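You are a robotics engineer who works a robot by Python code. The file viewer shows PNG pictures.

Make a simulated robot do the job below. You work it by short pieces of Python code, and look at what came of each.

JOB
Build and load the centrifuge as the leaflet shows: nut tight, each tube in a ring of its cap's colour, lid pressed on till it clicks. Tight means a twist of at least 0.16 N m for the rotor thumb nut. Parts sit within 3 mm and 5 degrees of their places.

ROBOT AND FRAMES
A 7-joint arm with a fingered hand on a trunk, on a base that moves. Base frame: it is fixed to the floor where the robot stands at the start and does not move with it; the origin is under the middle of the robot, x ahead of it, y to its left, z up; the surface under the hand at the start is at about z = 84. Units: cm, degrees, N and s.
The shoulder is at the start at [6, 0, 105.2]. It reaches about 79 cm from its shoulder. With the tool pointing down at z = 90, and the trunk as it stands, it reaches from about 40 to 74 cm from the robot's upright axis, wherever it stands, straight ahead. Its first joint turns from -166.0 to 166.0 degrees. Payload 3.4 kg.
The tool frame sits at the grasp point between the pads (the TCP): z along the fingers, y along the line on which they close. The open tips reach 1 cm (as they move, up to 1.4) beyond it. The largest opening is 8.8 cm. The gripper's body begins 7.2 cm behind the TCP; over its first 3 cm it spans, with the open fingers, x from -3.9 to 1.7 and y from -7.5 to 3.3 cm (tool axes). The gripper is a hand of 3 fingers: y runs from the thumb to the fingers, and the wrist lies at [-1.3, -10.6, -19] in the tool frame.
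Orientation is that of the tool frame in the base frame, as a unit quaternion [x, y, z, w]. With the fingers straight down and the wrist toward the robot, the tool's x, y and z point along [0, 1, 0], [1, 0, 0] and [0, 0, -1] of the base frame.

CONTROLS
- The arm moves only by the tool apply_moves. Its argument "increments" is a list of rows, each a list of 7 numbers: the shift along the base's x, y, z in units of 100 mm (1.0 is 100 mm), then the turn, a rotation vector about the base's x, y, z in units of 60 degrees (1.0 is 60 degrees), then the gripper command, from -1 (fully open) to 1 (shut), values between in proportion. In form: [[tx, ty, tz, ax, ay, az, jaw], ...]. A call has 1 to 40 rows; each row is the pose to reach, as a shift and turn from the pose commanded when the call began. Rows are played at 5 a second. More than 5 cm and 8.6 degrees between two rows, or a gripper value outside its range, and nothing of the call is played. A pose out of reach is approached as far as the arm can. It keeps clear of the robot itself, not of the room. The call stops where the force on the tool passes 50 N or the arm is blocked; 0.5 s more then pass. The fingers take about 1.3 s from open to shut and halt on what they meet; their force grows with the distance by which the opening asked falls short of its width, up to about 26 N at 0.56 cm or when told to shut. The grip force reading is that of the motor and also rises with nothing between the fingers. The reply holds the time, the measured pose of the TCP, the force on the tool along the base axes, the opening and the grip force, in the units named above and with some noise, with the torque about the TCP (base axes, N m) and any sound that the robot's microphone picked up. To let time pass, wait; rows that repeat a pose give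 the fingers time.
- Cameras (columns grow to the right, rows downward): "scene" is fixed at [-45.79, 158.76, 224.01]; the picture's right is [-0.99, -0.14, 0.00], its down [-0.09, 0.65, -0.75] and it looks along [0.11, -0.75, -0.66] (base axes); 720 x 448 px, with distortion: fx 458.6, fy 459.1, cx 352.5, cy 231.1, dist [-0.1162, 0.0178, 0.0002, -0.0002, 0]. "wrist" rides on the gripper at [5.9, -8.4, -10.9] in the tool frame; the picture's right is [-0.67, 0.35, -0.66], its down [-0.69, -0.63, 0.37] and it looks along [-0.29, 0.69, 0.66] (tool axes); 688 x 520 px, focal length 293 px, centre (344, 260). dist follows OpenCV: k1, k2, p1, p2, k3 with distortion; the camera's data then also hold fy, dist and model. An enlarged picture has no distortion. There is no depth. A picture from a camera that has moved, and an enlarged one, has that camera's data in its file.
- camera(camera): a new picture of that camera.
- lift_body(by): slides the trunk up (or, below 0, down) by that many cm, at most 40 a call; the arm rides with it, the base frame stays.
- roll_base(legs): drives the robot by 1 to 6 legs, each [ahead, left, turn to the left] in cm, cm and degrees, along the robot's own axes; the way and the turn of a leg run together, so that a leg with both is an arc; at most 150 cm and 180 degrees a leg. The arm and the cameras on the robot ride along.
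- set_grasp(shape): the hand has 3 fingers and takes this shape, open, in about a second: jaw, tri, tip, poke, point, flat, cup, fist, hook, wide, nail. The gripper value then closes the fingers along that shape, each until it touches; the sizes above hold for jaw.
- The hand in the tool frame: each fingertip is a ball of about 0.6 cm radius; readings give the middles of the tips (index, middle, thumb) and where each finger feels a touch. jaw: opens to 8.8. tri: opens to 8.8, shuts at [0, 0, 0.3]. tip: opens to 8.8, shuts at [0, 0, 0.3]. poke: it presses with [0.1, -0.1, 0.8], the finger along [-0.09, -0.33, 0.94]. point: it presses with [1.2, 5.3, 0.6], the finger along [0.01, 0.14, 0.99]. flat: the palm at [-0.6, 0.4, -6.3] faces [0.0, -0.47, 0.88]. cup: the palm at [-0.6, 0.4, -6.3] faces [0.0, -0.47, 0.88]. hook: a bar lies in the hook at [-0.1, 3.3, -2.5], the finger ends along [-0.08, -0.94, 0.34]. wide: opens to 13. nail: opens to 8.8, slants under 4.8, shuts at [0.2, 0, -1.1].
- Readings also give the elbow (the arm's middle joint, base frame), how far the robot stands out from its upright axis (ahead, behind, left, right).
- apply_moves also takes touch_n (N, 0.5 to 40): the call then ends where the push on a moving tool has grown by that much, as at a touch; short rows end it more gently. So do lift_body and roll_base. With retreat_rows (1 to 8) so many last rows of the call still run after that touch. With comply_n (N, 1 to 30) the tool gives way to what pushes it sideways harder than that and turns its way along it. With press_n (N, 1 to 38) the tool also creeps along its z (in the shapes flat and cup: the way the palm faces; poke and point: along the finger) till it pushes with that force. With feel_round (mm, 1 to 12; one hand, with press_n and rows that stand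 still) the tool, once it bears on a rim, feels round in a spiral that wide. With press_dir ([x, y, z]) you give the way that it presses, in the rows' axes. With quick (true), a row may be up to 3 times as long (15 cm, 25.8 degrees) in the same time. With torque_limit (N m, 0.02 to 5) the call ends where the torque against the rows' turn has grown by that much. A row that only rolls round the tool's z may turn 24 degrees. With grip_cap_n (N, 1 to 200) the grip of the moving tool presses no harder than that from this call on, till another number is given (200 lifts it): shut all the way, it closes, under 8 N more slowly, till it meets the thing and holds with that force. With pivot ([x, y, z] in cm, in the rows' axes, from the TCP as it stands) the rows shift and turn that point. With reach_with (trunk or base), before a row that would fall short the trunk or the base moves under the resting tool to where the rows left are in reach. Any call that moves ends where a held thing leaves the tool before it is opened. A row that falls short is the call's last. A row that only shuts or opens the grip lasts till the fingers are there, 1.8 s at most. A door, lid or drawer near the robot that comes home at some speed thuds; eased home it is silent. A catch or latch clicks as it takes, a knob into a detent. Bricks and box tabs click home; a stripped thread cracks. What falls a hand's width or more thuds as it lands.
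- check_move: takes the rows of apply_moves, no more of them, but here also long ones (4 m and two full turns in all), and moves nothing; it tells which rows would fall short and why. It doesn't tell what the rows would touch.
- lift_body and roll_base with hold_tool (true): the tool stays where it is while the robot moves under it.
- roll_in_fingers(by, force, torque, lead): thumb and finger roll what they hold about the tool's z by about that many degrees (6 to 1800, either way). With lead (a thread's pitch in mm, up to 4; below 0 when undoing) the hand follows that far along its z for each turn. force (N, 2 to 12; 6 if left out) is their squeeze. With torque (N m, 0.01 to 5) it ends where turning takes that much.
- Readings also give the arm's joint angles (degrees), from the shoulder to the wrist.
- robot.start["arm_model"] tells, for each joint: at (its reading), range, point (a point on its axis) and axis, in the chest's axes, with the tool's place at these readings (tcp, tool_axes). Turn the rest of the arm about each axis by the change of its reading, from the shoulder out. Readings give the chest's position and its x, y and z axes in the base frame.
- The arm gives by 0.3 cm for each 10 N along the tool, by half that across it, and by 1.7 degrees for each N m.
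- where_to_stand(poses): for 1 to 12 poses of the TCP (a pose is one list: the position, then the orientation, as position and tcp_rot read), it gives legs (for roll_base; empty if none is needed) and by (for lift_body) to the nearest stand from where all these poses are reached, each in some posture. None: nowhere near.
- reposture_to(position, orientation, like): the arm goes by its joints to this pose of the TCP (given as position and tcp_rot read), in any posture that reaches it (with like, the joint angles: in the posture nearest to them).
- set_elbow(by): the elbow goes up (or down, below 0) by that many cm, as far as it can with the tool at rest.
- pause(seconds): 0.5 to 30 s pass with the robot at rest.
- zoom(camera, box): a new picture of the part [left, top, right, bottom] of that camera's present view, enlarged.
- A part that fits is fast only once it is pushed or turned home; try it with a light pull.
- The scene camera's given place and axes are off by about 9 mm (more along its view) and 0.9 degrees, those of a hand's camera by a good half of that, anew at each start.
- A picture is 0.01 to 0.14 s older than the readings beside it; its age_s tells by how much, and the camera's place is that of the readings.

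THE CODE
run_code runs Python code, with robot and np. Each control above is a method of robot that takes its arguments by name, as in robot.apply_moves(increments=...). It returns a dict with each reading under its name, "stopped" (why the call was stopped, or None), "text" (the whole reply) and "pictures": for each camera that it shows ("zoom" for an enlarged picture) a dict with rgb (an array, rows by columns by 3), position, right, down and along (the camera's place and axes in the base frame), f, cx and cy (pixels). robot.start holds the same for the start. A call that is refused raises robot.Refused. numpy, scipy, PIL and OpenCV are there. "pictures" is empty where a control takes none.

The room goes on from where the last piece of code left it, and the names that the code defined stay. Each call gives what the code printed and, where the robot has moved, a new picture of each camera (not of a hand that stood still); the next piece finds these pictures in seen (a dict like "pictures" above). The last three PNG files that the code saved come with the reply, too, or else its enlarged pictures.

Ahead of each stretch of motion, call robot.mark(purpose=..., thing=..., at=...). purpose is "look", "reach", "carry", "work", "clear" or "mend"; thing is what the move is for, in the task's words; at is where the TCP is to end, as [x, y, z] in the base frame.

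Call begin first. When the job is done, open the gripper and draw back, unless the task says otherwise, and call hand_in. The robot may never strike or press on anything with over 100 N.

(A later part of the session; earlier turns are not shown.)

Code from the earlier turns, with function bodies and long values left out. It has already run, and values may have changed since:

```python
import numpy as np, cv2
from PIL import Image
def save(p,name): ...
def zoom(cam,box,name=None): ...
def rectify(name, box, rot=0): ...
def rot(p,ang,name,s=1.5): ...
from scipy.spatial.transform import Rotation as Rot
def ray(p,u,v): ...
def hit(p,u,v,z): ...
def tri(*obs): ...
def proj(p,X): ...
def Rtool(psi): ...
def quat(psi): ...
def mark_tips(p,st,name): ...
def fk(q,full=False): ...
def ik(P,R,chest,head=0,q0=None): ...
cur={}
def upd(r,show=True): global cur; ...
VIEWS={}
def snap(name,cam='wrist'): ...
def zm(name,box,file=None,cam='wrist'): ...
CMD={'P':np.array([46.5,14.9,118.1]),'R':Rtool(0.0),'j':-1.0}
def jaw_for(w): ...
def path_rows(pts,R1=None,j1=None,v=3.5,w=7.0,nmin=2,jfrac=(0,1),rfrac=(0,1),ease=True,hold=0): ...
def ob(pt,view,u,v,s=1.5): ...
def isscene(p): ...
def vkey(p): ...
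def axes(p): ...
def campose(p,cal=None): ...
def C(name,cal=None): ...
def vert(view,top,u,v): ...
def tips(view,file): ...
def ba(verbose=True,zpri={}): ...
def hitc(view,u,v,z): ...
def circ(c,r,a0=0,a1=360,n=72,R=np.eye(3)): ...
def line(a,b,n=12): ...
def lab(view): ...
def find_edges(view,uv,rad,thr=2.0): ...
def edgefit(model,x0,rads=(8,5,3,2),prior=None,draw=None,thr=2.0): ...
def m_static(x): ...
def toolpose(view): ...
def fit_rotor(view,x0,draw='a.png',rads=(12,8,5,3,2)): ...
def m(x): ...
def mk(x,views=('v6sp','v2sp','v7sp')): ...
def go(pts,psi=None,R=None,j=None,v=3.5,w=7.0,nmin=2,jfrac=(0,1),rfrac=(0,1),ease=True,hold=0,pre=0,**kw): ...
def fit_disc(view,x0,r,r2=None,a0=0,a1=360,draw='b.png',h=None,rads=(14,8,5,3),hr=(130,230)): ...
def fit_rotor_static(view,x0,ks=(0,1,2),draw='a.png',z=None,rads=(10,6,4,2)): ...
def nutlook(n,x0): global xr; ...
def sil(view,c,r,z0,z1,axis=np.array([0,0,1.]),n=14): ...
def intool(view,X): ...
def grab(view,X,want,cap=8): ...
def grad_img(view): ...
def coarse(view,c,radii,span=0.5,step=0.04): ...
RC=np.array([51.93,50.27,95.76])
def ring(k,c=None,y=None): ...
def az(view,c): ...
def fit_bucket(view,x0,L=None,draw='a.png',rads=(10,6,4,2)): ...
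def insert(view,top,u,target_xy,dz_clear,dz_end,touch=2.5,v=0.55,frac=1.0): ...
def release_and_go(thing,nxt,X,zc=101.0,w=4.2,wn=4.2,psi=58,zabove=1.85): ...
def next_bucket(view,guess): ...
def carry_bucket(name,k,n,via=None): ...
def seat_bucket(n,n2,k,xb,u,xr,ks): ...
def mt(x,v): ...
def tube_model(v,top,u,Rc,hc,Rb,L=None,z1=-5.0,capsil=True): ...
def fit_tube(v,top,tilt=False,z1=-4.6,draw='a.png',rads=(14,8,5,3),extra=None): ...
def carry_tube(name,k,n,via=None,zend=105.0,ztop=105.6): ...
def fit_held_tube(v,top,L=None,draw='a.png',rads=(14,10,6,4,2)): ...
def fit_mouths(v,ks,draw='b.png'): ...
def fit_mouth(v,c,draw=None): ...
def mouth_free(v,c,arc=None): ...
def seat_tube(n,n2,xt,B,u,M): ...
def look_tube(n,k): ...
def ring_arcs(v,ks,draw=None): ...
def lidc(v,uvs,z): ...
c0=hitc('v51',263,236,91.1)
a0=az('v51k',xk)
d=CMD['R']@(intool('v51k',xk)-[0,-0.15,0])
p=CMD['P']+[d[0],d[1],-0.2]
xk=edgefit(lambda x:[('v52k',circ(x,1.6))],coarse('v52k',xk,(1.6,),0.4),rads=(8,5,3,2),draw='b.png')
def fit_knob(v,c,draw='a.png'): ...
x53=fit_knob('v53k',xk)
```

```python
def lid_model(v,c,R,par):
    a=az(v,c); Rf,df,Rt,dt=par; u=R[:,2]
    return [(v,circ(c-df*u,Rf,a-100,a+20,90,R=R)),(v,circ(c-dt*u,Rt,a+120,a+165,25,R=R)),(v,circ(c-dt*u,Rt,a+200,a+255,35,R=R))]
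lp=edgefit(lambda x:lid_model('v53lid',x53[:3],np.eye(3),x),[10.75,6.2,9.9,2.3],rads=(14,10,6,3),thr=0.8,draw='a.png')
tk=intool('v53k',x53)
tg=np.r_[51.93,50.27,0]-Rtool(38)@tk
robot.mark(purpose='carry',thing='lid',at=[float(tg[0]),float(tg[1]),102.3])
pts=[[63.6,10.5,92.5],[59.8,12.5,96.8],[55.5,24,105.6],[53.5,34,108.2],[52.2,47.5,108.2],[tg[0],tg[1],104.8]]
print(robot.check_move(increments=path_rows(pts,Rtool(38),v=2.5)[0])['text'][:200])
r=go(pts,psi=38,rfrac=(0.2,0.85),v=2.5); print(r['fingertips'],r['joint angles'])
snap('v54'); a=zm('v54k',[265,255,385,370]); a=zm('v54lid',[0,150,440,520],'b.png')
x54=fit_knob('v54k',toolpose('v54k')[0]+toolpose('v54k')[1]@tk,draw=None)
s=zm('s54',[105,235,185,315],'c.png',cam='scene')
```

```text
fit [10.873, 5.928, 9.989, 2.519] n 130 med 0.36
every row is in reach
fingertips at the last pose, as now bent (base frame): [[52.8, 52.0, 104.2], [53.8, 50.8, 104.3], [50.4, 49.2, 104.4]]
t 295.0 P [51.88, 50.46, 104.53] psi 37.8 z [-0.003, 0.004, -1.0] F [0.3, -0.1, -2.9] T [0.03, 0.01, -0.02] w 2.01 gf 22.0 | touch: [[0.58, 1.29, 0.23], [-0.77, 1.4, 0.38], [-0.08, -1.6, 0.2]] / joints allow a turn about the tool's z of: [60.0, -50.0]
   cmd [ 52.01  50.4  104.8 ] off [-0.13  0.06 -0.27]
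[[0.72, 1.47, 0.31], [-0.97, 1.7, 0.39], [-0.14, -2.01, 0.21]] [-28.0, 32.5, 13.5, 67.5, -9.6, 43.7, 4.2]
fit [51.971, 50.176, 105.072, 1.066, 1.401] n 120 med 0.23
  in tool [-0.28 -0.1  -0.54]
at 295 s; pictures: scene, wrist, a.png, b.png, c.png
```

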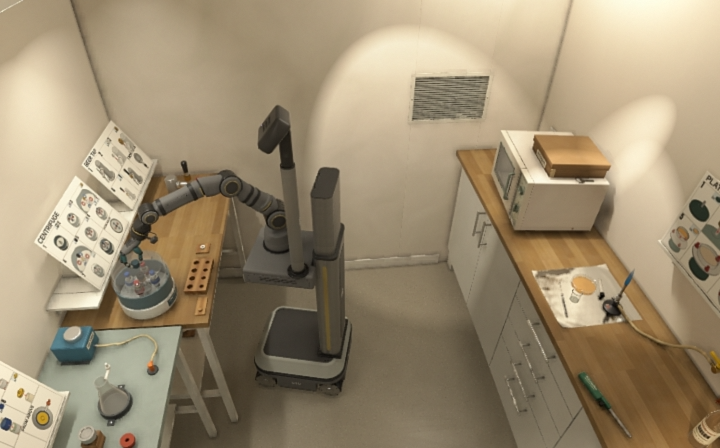

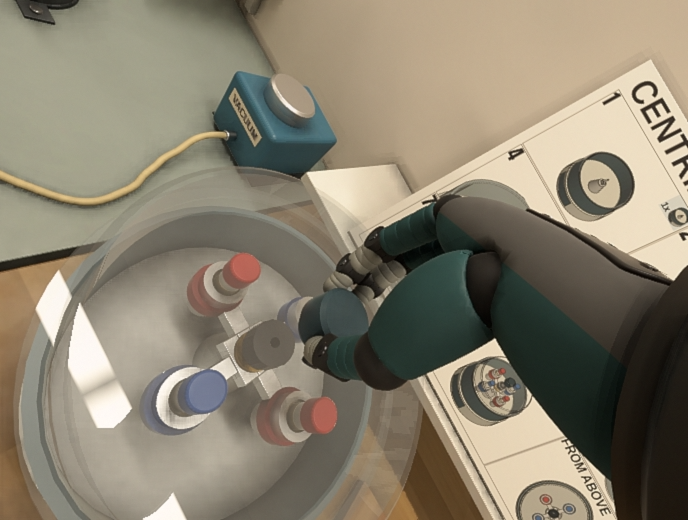

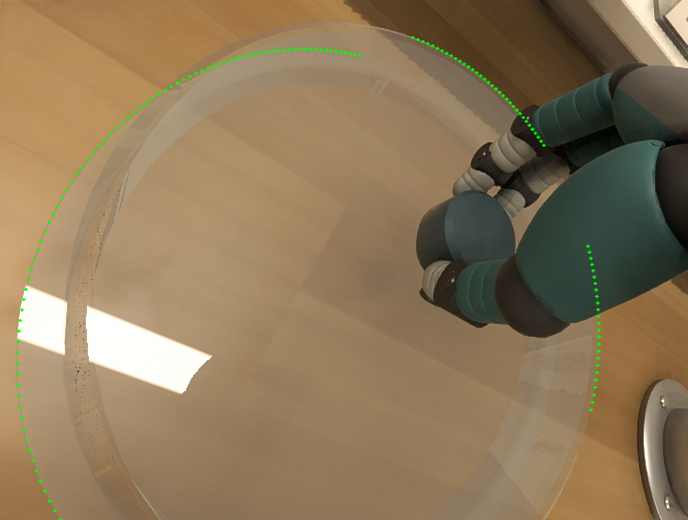

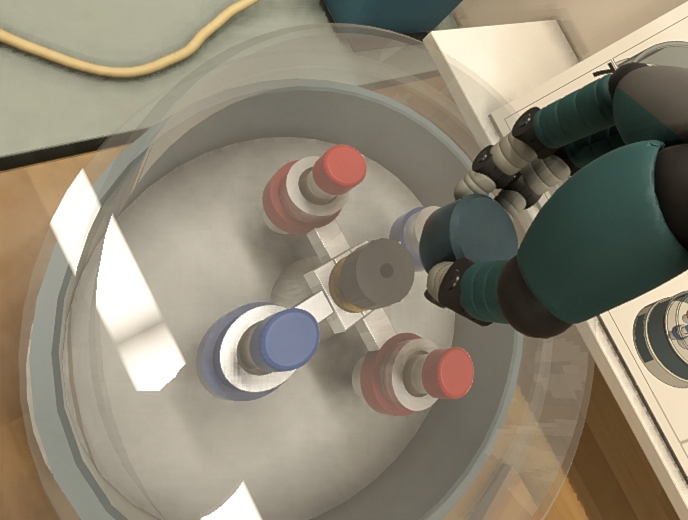

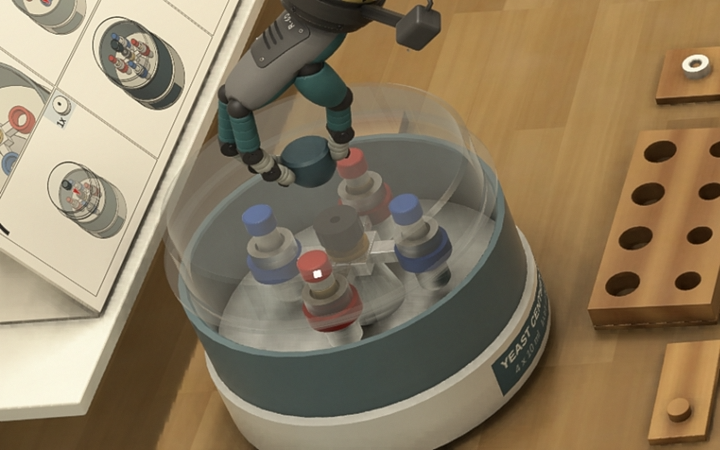

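```python
def fit_lid(n,x0,draw='a.png'):
    v=n+'lid'; vk=n+'k'; a=az(v,x0)
    def m(x):
        R=Rot.from_euler('xy',x[3:5],degrees=True).as_matrix(); u=R[:,2]; c=x[:3]; Rf,df,Rt,dt=lp
        return [(v,circ(c-df*u,Rf,a-58,a+15,70,R=R)),(v,circ(c-dt*u,Rt,a+112,a+150,25,R=R)),(v,circ(c-dt*u,Rt,a+215,a+275,40,R=R)),(vk,circ(c,1.6,a-130,a+20,50,R=R)),(vk,circ(c+0.205*u,1.4,a-200,a+30,60,R=R)),(vk,circ(c-1.6*u,1.6,a-75,a+5,25,R=R))]
    x=edgefit(m,x0,rads=(6,4,3,2),thr=0.8)
    im=VIEWS[v]['rgb'].copy()
    for vv,X in m(x):
        for q in proj(C(v),X): cv2.circle(im,(int(q[0]),int(q[1])),1,(0,255,0),-1)
    Image.fromarray(im).save(draw)
    u=Rot.from_euler('xy',x[3:5],degrees=True).as_matrix()[:,2]; print('  skirt centre',x[:3]-7.2*u,'up',u.round(3).tolist()); return x,u
fit_lid('v53',x53,draw='c.png')
xl,u=fit_lid('v54',x54)
a0=az('v54lid',RC)
xo=edgefit(lambda x:[('v54lid',circ(x,10.754,a0-60,a0+15,60)),('v54lid',circ(x,10.754,a0+95,a0+160,40)),('v54lid',circ(x,10.754,a0+215,a0+290,50))],[51.9,50.27,96.75],rads=(8,5,3,2),draw='b.png')
xr=ring_arcs('v54lid',(0,1,2))
print('inner rim r',edgefit(lambda x:[('v7',circ([51.944,50.23,96.751],x[0],150,230,50))],[10.25],rads=(5,3,2)))
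```

```text
fit [64.228, 10.372, 91.356, 0.168, -0.001] n 252 med 0.24
  skirt centre [64.23 10.39 84.16] up [-0.0, -0.003, 1.0]
fit [51.96, 50.174, 105.083, 1.117, 1.423] n 243 med 0.24
  skirt centre [51.78 50.31 97.89] up [0.025, -0.02, 1.0]
fit [51.735, 50.346, 96.632] n 128 med 0.2
fit [52.28, 50.155, 94.567, 104.835] n 105 med 0.54
fit [10.293] n 50 med 0.48
inner rim r [10.29]
at 295 s; pictures: c.png, a.png, b.png
```

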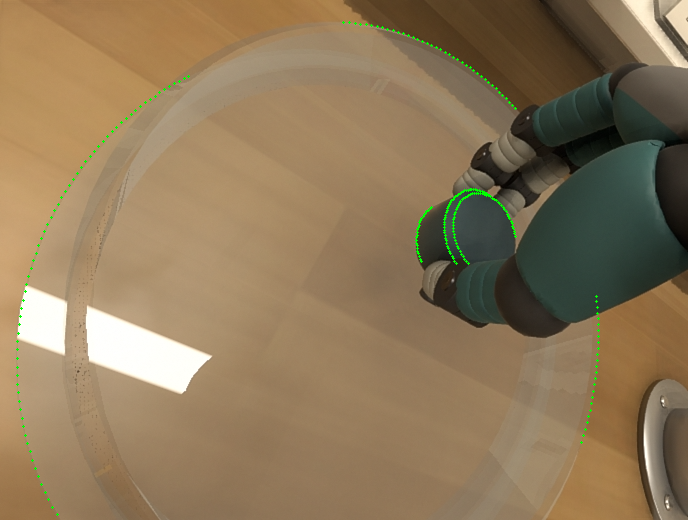

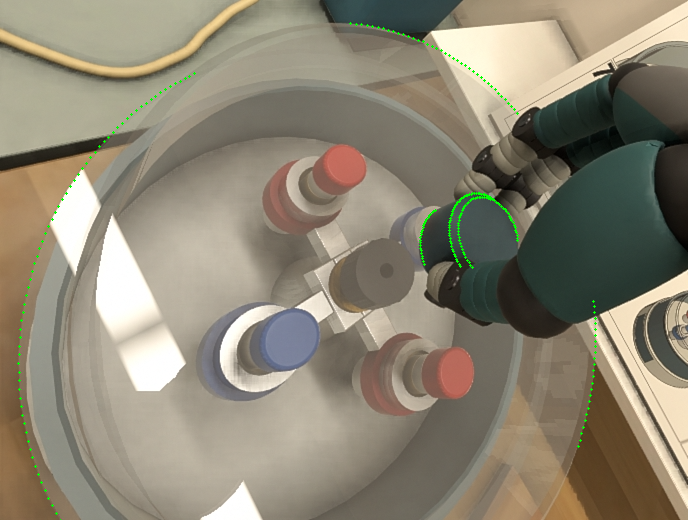

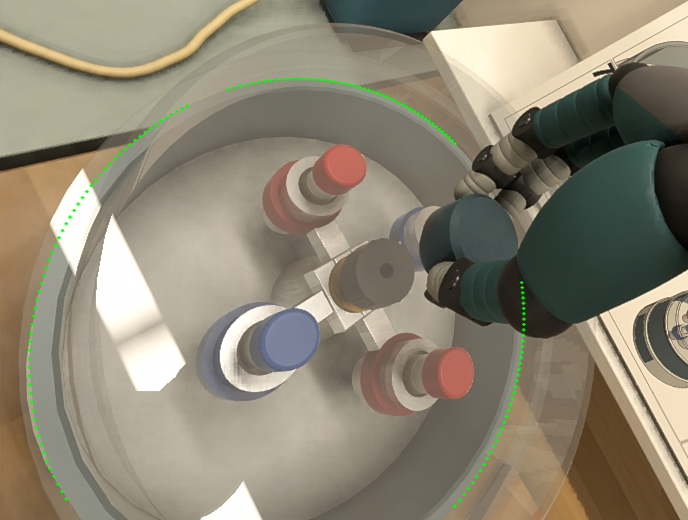

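```python
r=insert('v54k',xl,u,xo,-0.7,-2.7,touch=5,v=0.2); print(r['fingertips'])
def lidlook(n,x0):
    snap(n); zm(n+'k',[265,255,385,370]); zm(n+'lid',[0,150,440,520])
    P_,R_=toolpose(n+'k'); xk_=fit_knob(n+'k',P_+R_@x0,draw=None)
    xl,u=fit_lid(n,xk_)
    a0=az(n+'lid',RC)
    xo=edgefit(lambda x:[(n+'lid',circ(x,10.754,a0+95,a0+160,40)),(n+'lid',circ(x,10.754,a0+215,a0+290,50))],[51.8,50.3,96.7],rads=(6,4,3,2))
    print('knob edge - rim',xl[:3]-xo); zm(n+'s',[105,250,185,325],'c.png',cam='scene'); return xl,u,xo
xl,u,xo=lidlook('v55',intool('v54k',xl))
```

```text
shift [-0.21  0.16] tilt [-1.12 -1.42  0.  ]
t 298.6 P [51.74, 50.58, 102.62] psi 37.8 z [0.018, -0.018, -1.0] F [-1.0, 0.0, 0.2] T [0.02, -0.02, -0.01] w 2.02 gf 21.8 | touch: [[0.53, 1.27, 0.31], [-0.55, 1.5, 0.26], [-0.17, -1.51, 0.19]] / joints allow a turn about the tool's z of: [70.0, -60.0] / stopped in row 15: the force on the tool changed by as much as was asked; the commanded pose now lies on the row's line, as far along as the tool got
   cmd [ 51.8   50.56 102.89] off [-0.06  0.02 -0.27]
[[0.72, 1.47, 0.31], [-0.7, 1.81, 0.27], [-0.14, -2.01, 0.21]]
fit [51.792, 50.336, 103.202, 0.07, 0.08] n 119 med 0.2
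  in tool [-0.24 -0.1  -0.58]
fit [51.774, 50.333, 103.221, 0.013, 0.162] n 243 med 0.24
  skirt centre [51.75 50.33 96.02] up [0.003, -0.0, 1.0]
fit [51.779, 50.359, 96.732] n 77 med 0.0
knob edge - rim [-0.01 -0.03  6.49]
at 299 s; pictures: scene, wrist, a.png, c.png
```

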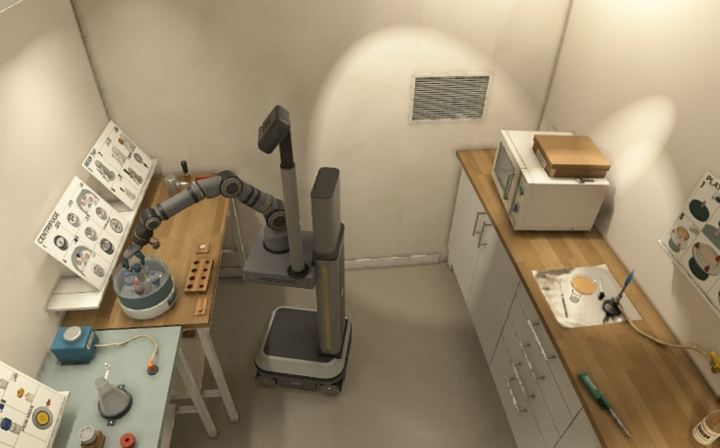

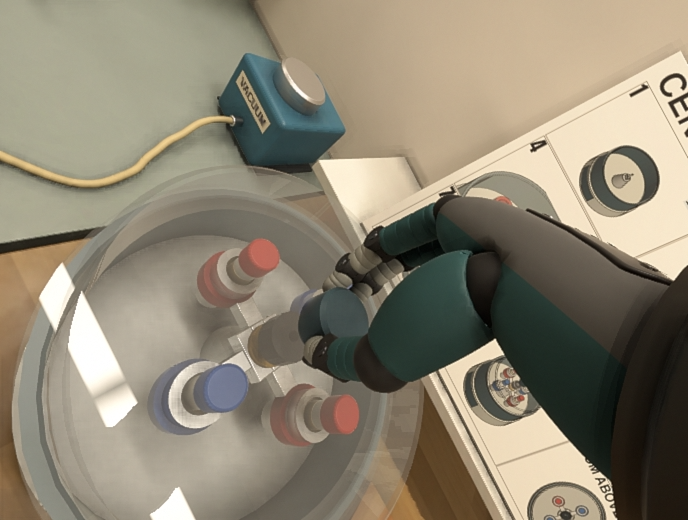

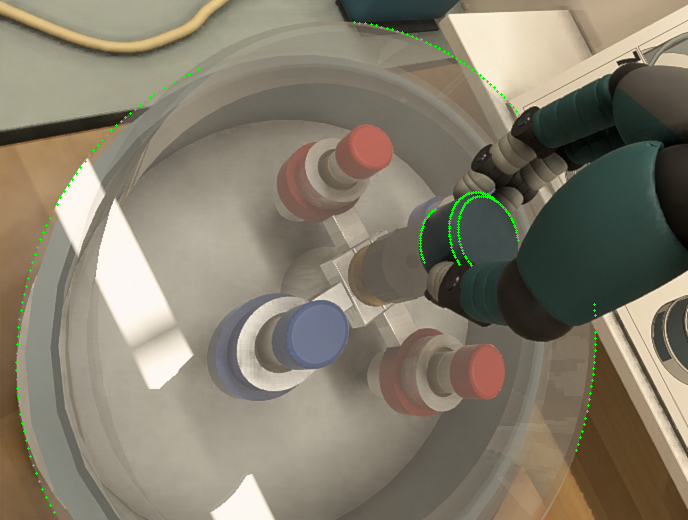

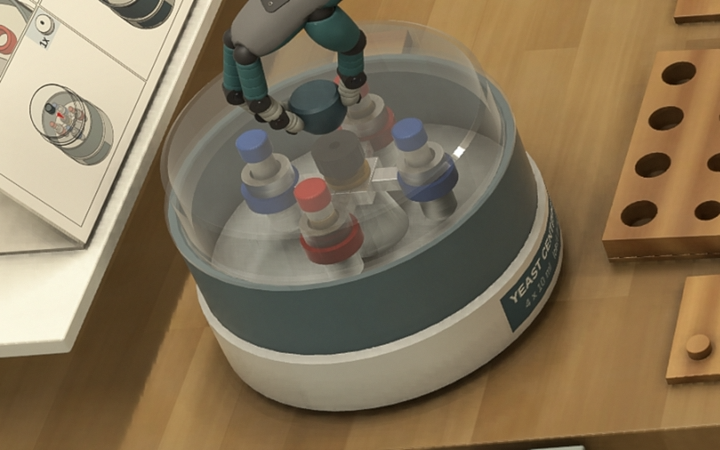

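```python
robot.mark(purpose='work',thing='lid',at=[51.75,50.58,102.2])
r=go(CMD['P']+[0,0,-1.3],v=0.13,ease=False,touch_n=24,grip_cap_n=26); print(r['text'])
xl,u,xo=lidlook('v56',intool('v55k',xl))
```

```text
t 301.2 P [51.72, 50.49, 102.34] psi 37.7 z [0.031, -0.009, -0.999] F [0.6, 1.3, 17.7] T [-0.02, 0.03, 0.02] w 2.02 gf 25.9 | touch: [[0.55, 1.37, 0.29], [-0.6, 1.48, 0.22], [0.0, -1.57, 0.12]] / joints allow a turn about the tool's z of: [70.0, -60.0]
   cmd [ 51.8   50.56 101.59] off [-0.08 -0.07  0.75]
time_s: 301.2
position: [51.72, 50.49, 102.34]
tcp_rot: [0.441, 0.898, 0.003, 0.016]
ft_force: [0.6, 1.3, 17.7]
torque: [-0.02, 0.03, 0.02]
grip_width: 2.02
gripper_force: 25.9
shape: tri
fingertips: [[0.8, 1.53, 0.36], [-0.55, 1.66, 0.27], [-0.06, -1.86, 0.16]]
touch: [[0.55, 1.37, 0.29], [-0.6, 1.48, 0.22], [0.0, -1.57, 0.12]]
joint angles: [-29.5, 32.6, 12.0, 71.8, -11.9, 38.6, 6.1]
elbow: [20.22, 23.12, 125.41]
joints allow a turn about the tool's z of: [70.0, -60.0]
trunk travel left (down, up): [-52.4, 6.6]
robot x, y, heading: [0.4, 14.05, -0.1]
stands out: [56.4, 24.5, 40.1, 26.3]
chest position: [-0.08, 14.15, 105.12]
chest axes: [[1.0, 0.0, 0.0013], [0.0, 1.0, -0.0001], [-0.0013, 0.0001, 1.0]]
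fit [51.84, 50.381, 102.951, 3.815, 0.114] n 103 med 0.42
  in tool [-0.18  0.04 -0.61]
fit [51.822, 50.332, 102.976, 1.93, -0.19] n 193 med 0.47
  skirt centre [51.85 50.57 95.78] up [-0.003, -0.034, 0.999]
fit [51.781, 50.315, 96.621] n 78 med 0.24
knob edge - rim [0.04 0.02 6.36]
at 301 s; pictures: scene, wrist, a.png, c.png
```

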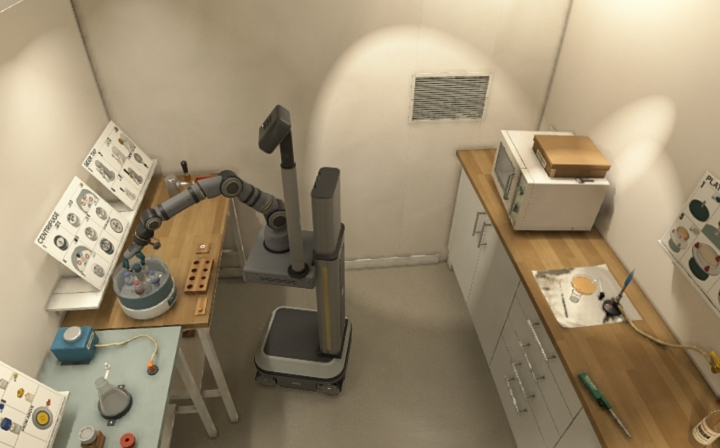

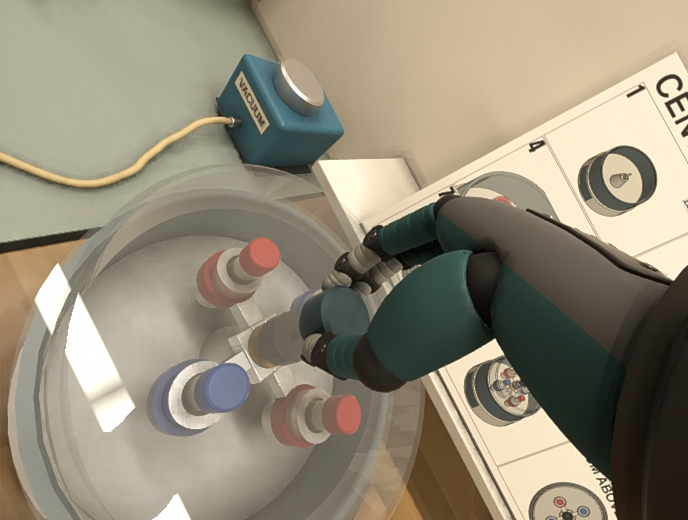

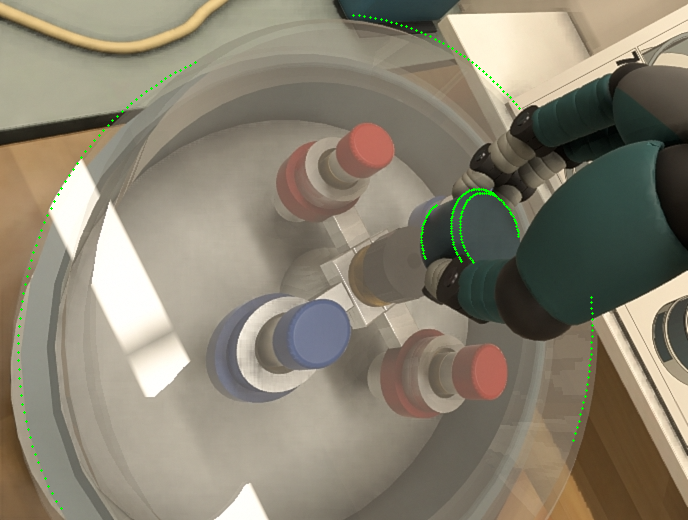

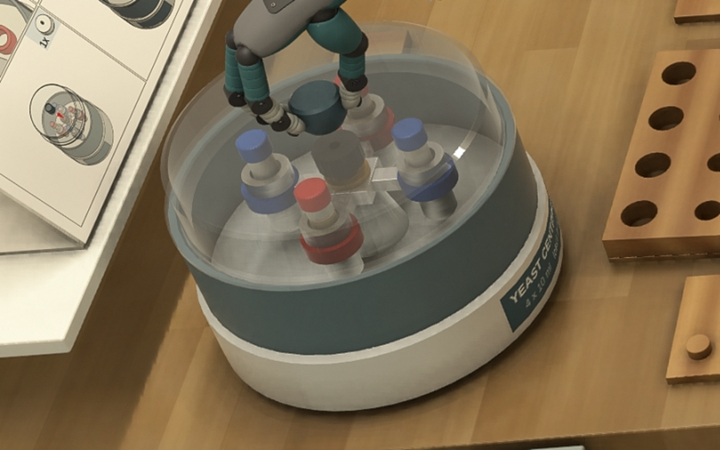

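```python
r=go(CMD['P']+[0,0,-1.1],v=0.11,ease=False,touch_n=18); print(r['text'])
snap('v57'); zm('v57k',[265,255,385,370],'b.png'); zm('v57lid',[0,150,440,520],'a.png'); zm('v57s',[105,250,185,325],'c.png',cam='scene')
```

```text
t 303.4 P [51.86, 50.58, 102.17] psi 37.6 z [0.039, -0.006, -0.999] F [0.5, 0.2, 32.0] T [-0.03, 0.06, -0.03] w 2.08 gf 25.6 | touch: [[0.61, 1.17, 0.27], [-0.67, 1.45, 0.28], [-0.09, -1.57, 0.25]] / joints allow a turn about the tool's z of: [70.0, -60.0] / heard: snap
   cmd [ 51.8   50.56 100.49] off [0.06 0.02 1.68]
time_s: 303.4
position: [51.86, 50.58, 102.17]
tcp_rot: [0.442, 0.897, 0.006, 0.019]
ft_force: [0.5, 0.2, 32.0]
torque: [-0.03, 0.06, -0.03]
grip_width: 2.08
gripper_force: 25.6
shape: tri
fingertips: [[0.8, 1.53, 0.36], [-0.69, 1.8, 0.34], [-0.12, -1.88, 0.13]]
touch: [[0.61, 1.17, 0.27], [-0.67, 1.45, 0.28], [-0.09, -1.57, 0.25]]
joint angles: [-29.9, 32.7, 11.6, 72.3, -12.4, 37.5, 6.7]
elbow: [20.08, 23.16, 125.41]
joints allow a turn about the tool's z of: [70.0, -60.0]
trunk travel left (down, up): [-52.4, 6.6]
robot x, y, heading: [0.4, 14.05, -0.1]
stands out: [56.5, 24.5, 40.1, 26.3]
chest position: [-0.31, 14.07, 105.09]
chest axes: [[1.0, 0.0, 0.0025], [0.0, 1.0, 0.0006], [-0.0025, -0.0006, 1.0]]
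heard: snap
at 303 s; pictures: scene, wrist, b.png, a.png, c.png
```

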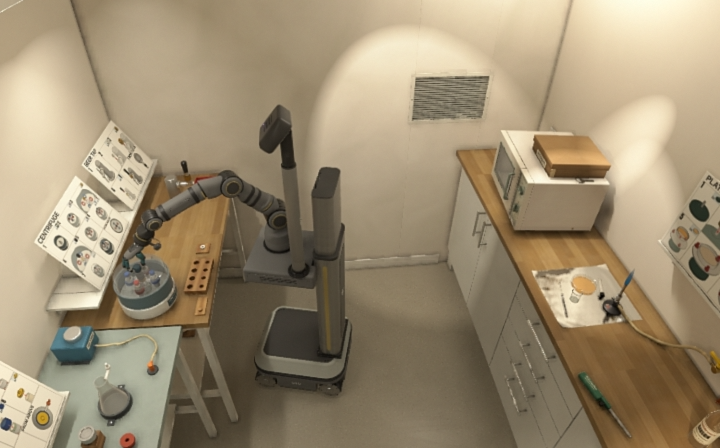

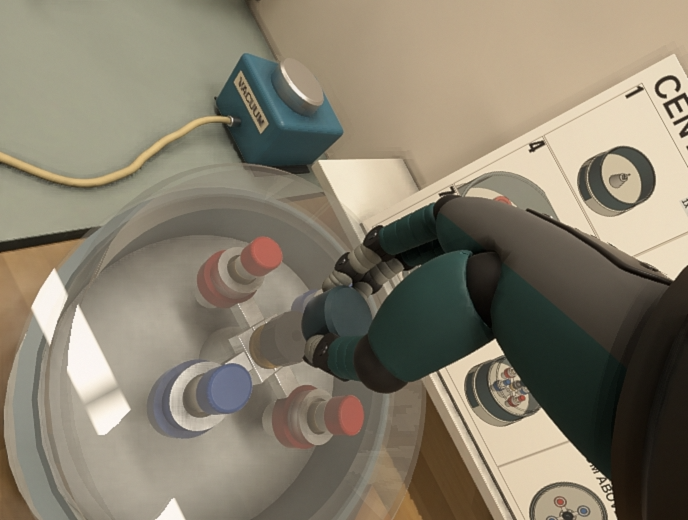

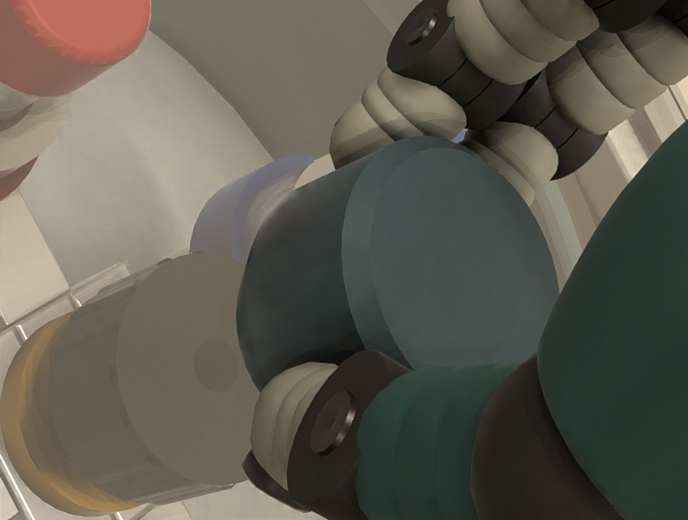

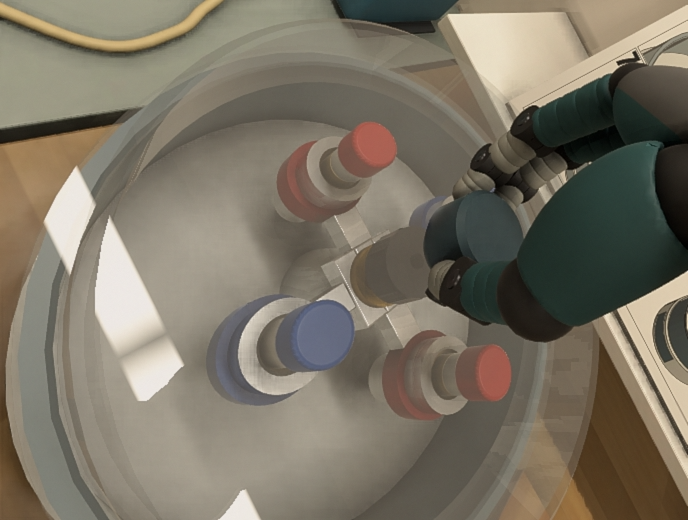

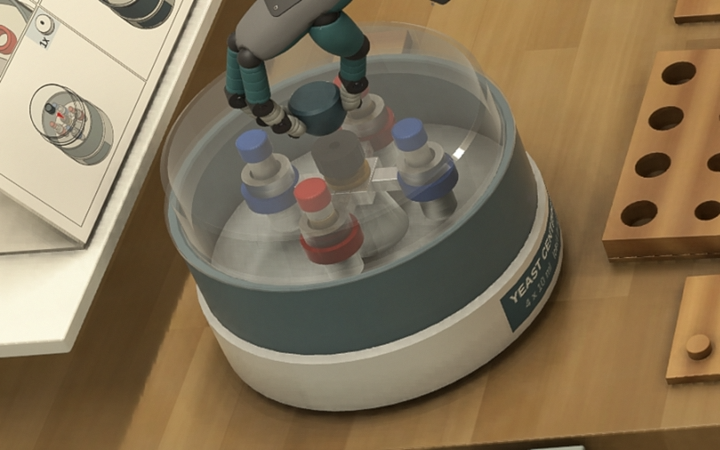

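```python
r=go([51.8,50.56,102.6],v=0.5,hold=2)
f=r['ft_force'][2]; dz=float(np.clip((f+5.5)/17,0,0.6)); print(f,dz)
r=go(CMD['P']+[0,0,dz],v=0.15,hold=3)
snap('v58'); zm('v58lid',[0,150,440,520],'a.png'); zm('v58s',[105,250,185,325],'c.png',cam='scene')
```

```text
t 305.1 P [51.85, 50.65, 102.47] psi 37.5 z [0.023, -0.02, -1.0] F [1.1, -0.6, -0.9] T [0.07, -0.08, -0.01] w 2.04 gf 26.0 | mean force: [0.16, -0.45, -0.26] / touch: [[0.61, 1.2, 0.31], [-0.6, 1.49, 0.29], [-0.05, -1.63, 0.18]] / joints allow a turn about the tool's z of: [70.0, -60.0]
   cmd [ 51.8   50.56 102.6 ] off [ 0.05  0.09 -0.13]
-0.9 0.27058823529411763
t 306.2 P [51.86, 50.65, 102.51] psi 37.6 z [0.023, -0.022, -0.999] F [-0.6, -0.7, -6.4] T [0.05, -0.04, 0.0] w 2.05 gf 25.6 | mean force: [-0.46, -0.51, -4.74] / touch: [[0.61, 1.21, 0.28], [-0.61, 1.48, 0.25], [-0.1, -1.67, 0.26]] / joints allow a turn about the tool's z of: [70.0, -60.0]
   cmd [ 51.8   50.56 102.87] off [ 0.06  0.09 -0.36]
at 306 s; pictures: scene, wrist, a.png, c.png
```

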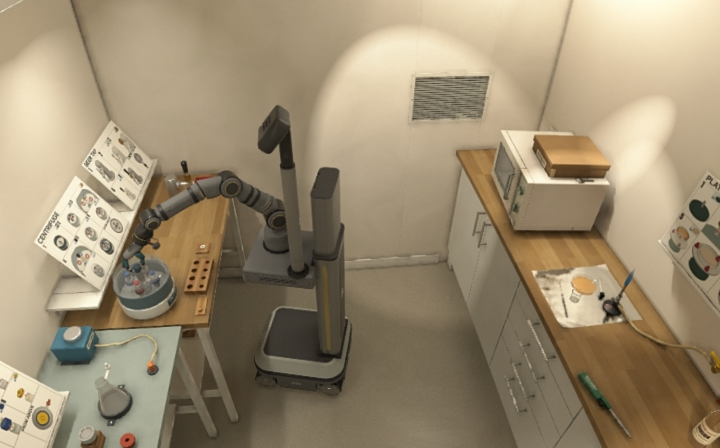

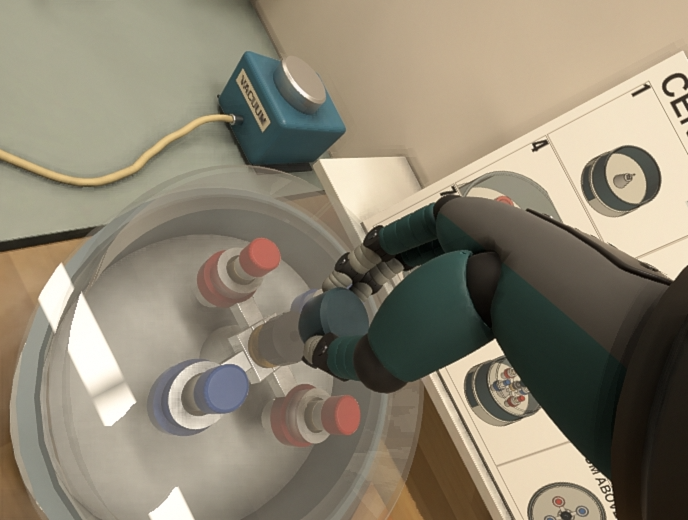

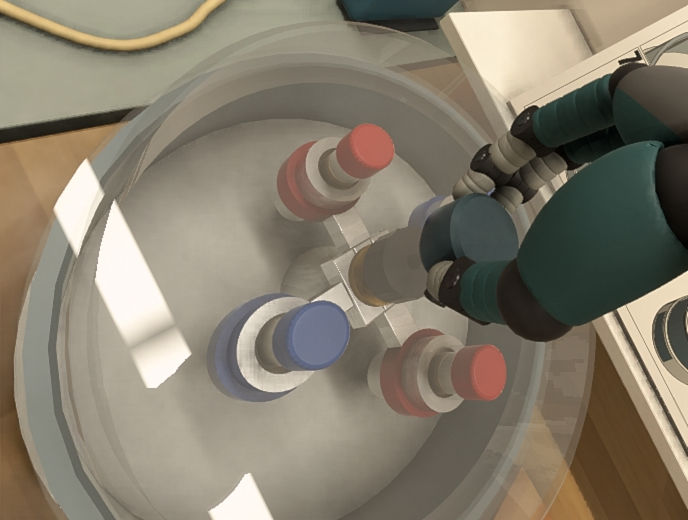

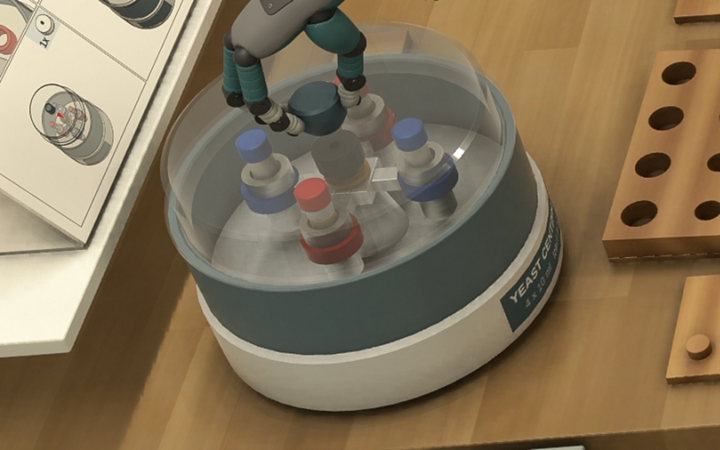

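```python
robot.mark(purpose='clear',thing='lid',at=[45,34,115])
r=go([[51.8,50.5,106.5],[49.5,45,112],[45,34,115]],psi=38,j=-1.0,pre=(jaw_for(5.5),2),v=3.0,grip_cap_n=200)
snap('v59'); uv=proj(C('v59'),np.vstack([circ([51.9,50.3,z],11.5) for z in (84,102)])); lo=np.maximum(uv.min(0),0);hi=np.minimum(uv.max(0),[688,520])
zm('v59all',[*lo,*hi],'a.png'); zm('s59',[105,250,185,325],'b.png',cam='scene'); zm('s59t',[100,160,250,335],'c.png',cam='scene')
```

```text
t 310.9 P [45.14, 34.02, 114.71] psi 37.6 z [-0.001, -0.002, -1.0] F [0.3, 0.4, 0.6] T [-0.02, 0.0, 0.02] w 8.67 gf 0.0 | joints allow a turn about the tool's z of: [110.0, -90.0]
   cmd [ 45.  34. 115.] off [ 0.14  0.02 -0.29]
at 311 s; pictures: scene, wrist, a.png, b.png, c.png
```

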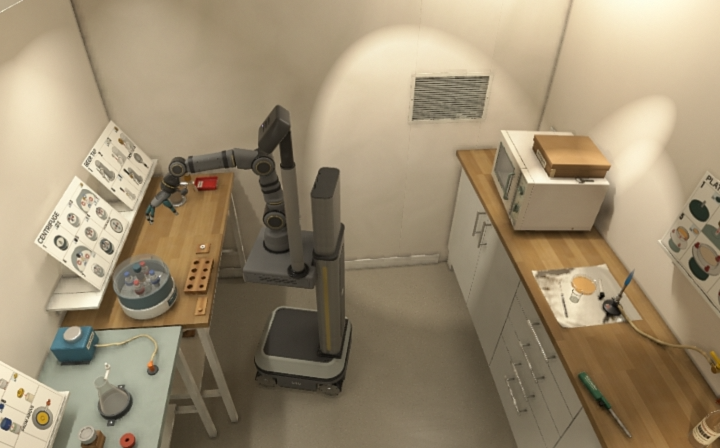

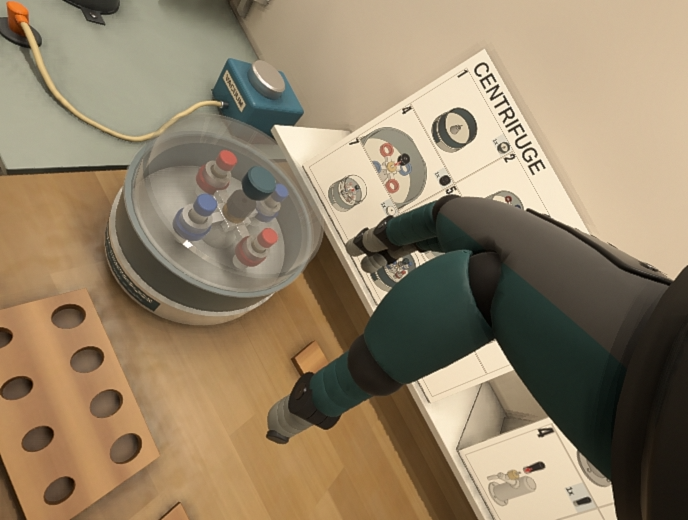

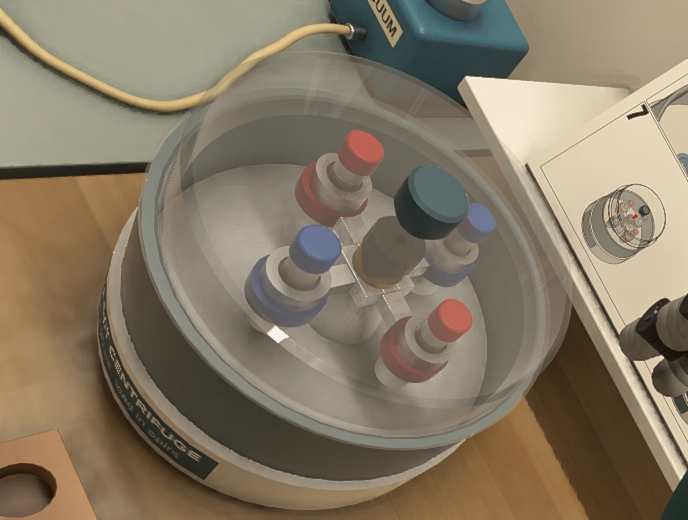

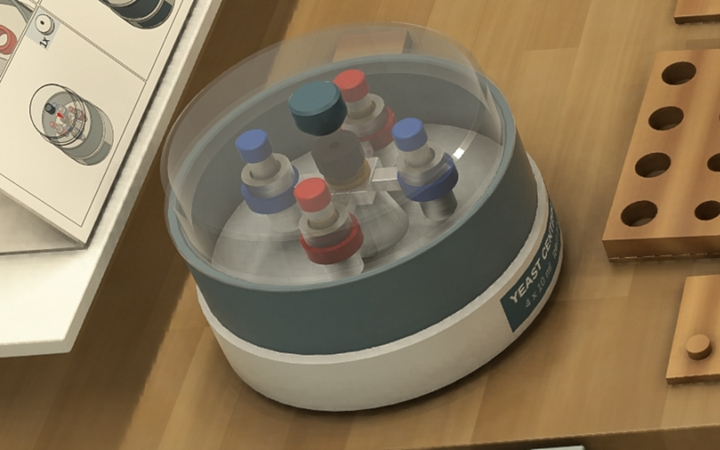

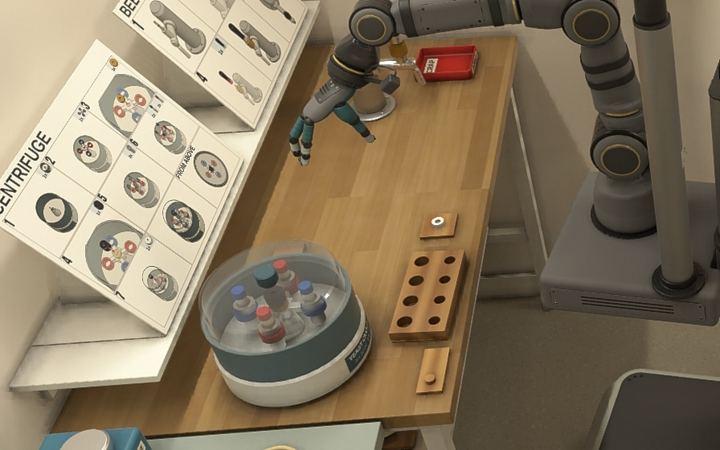

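Request:
hand_in()

```text
Handed in.
```

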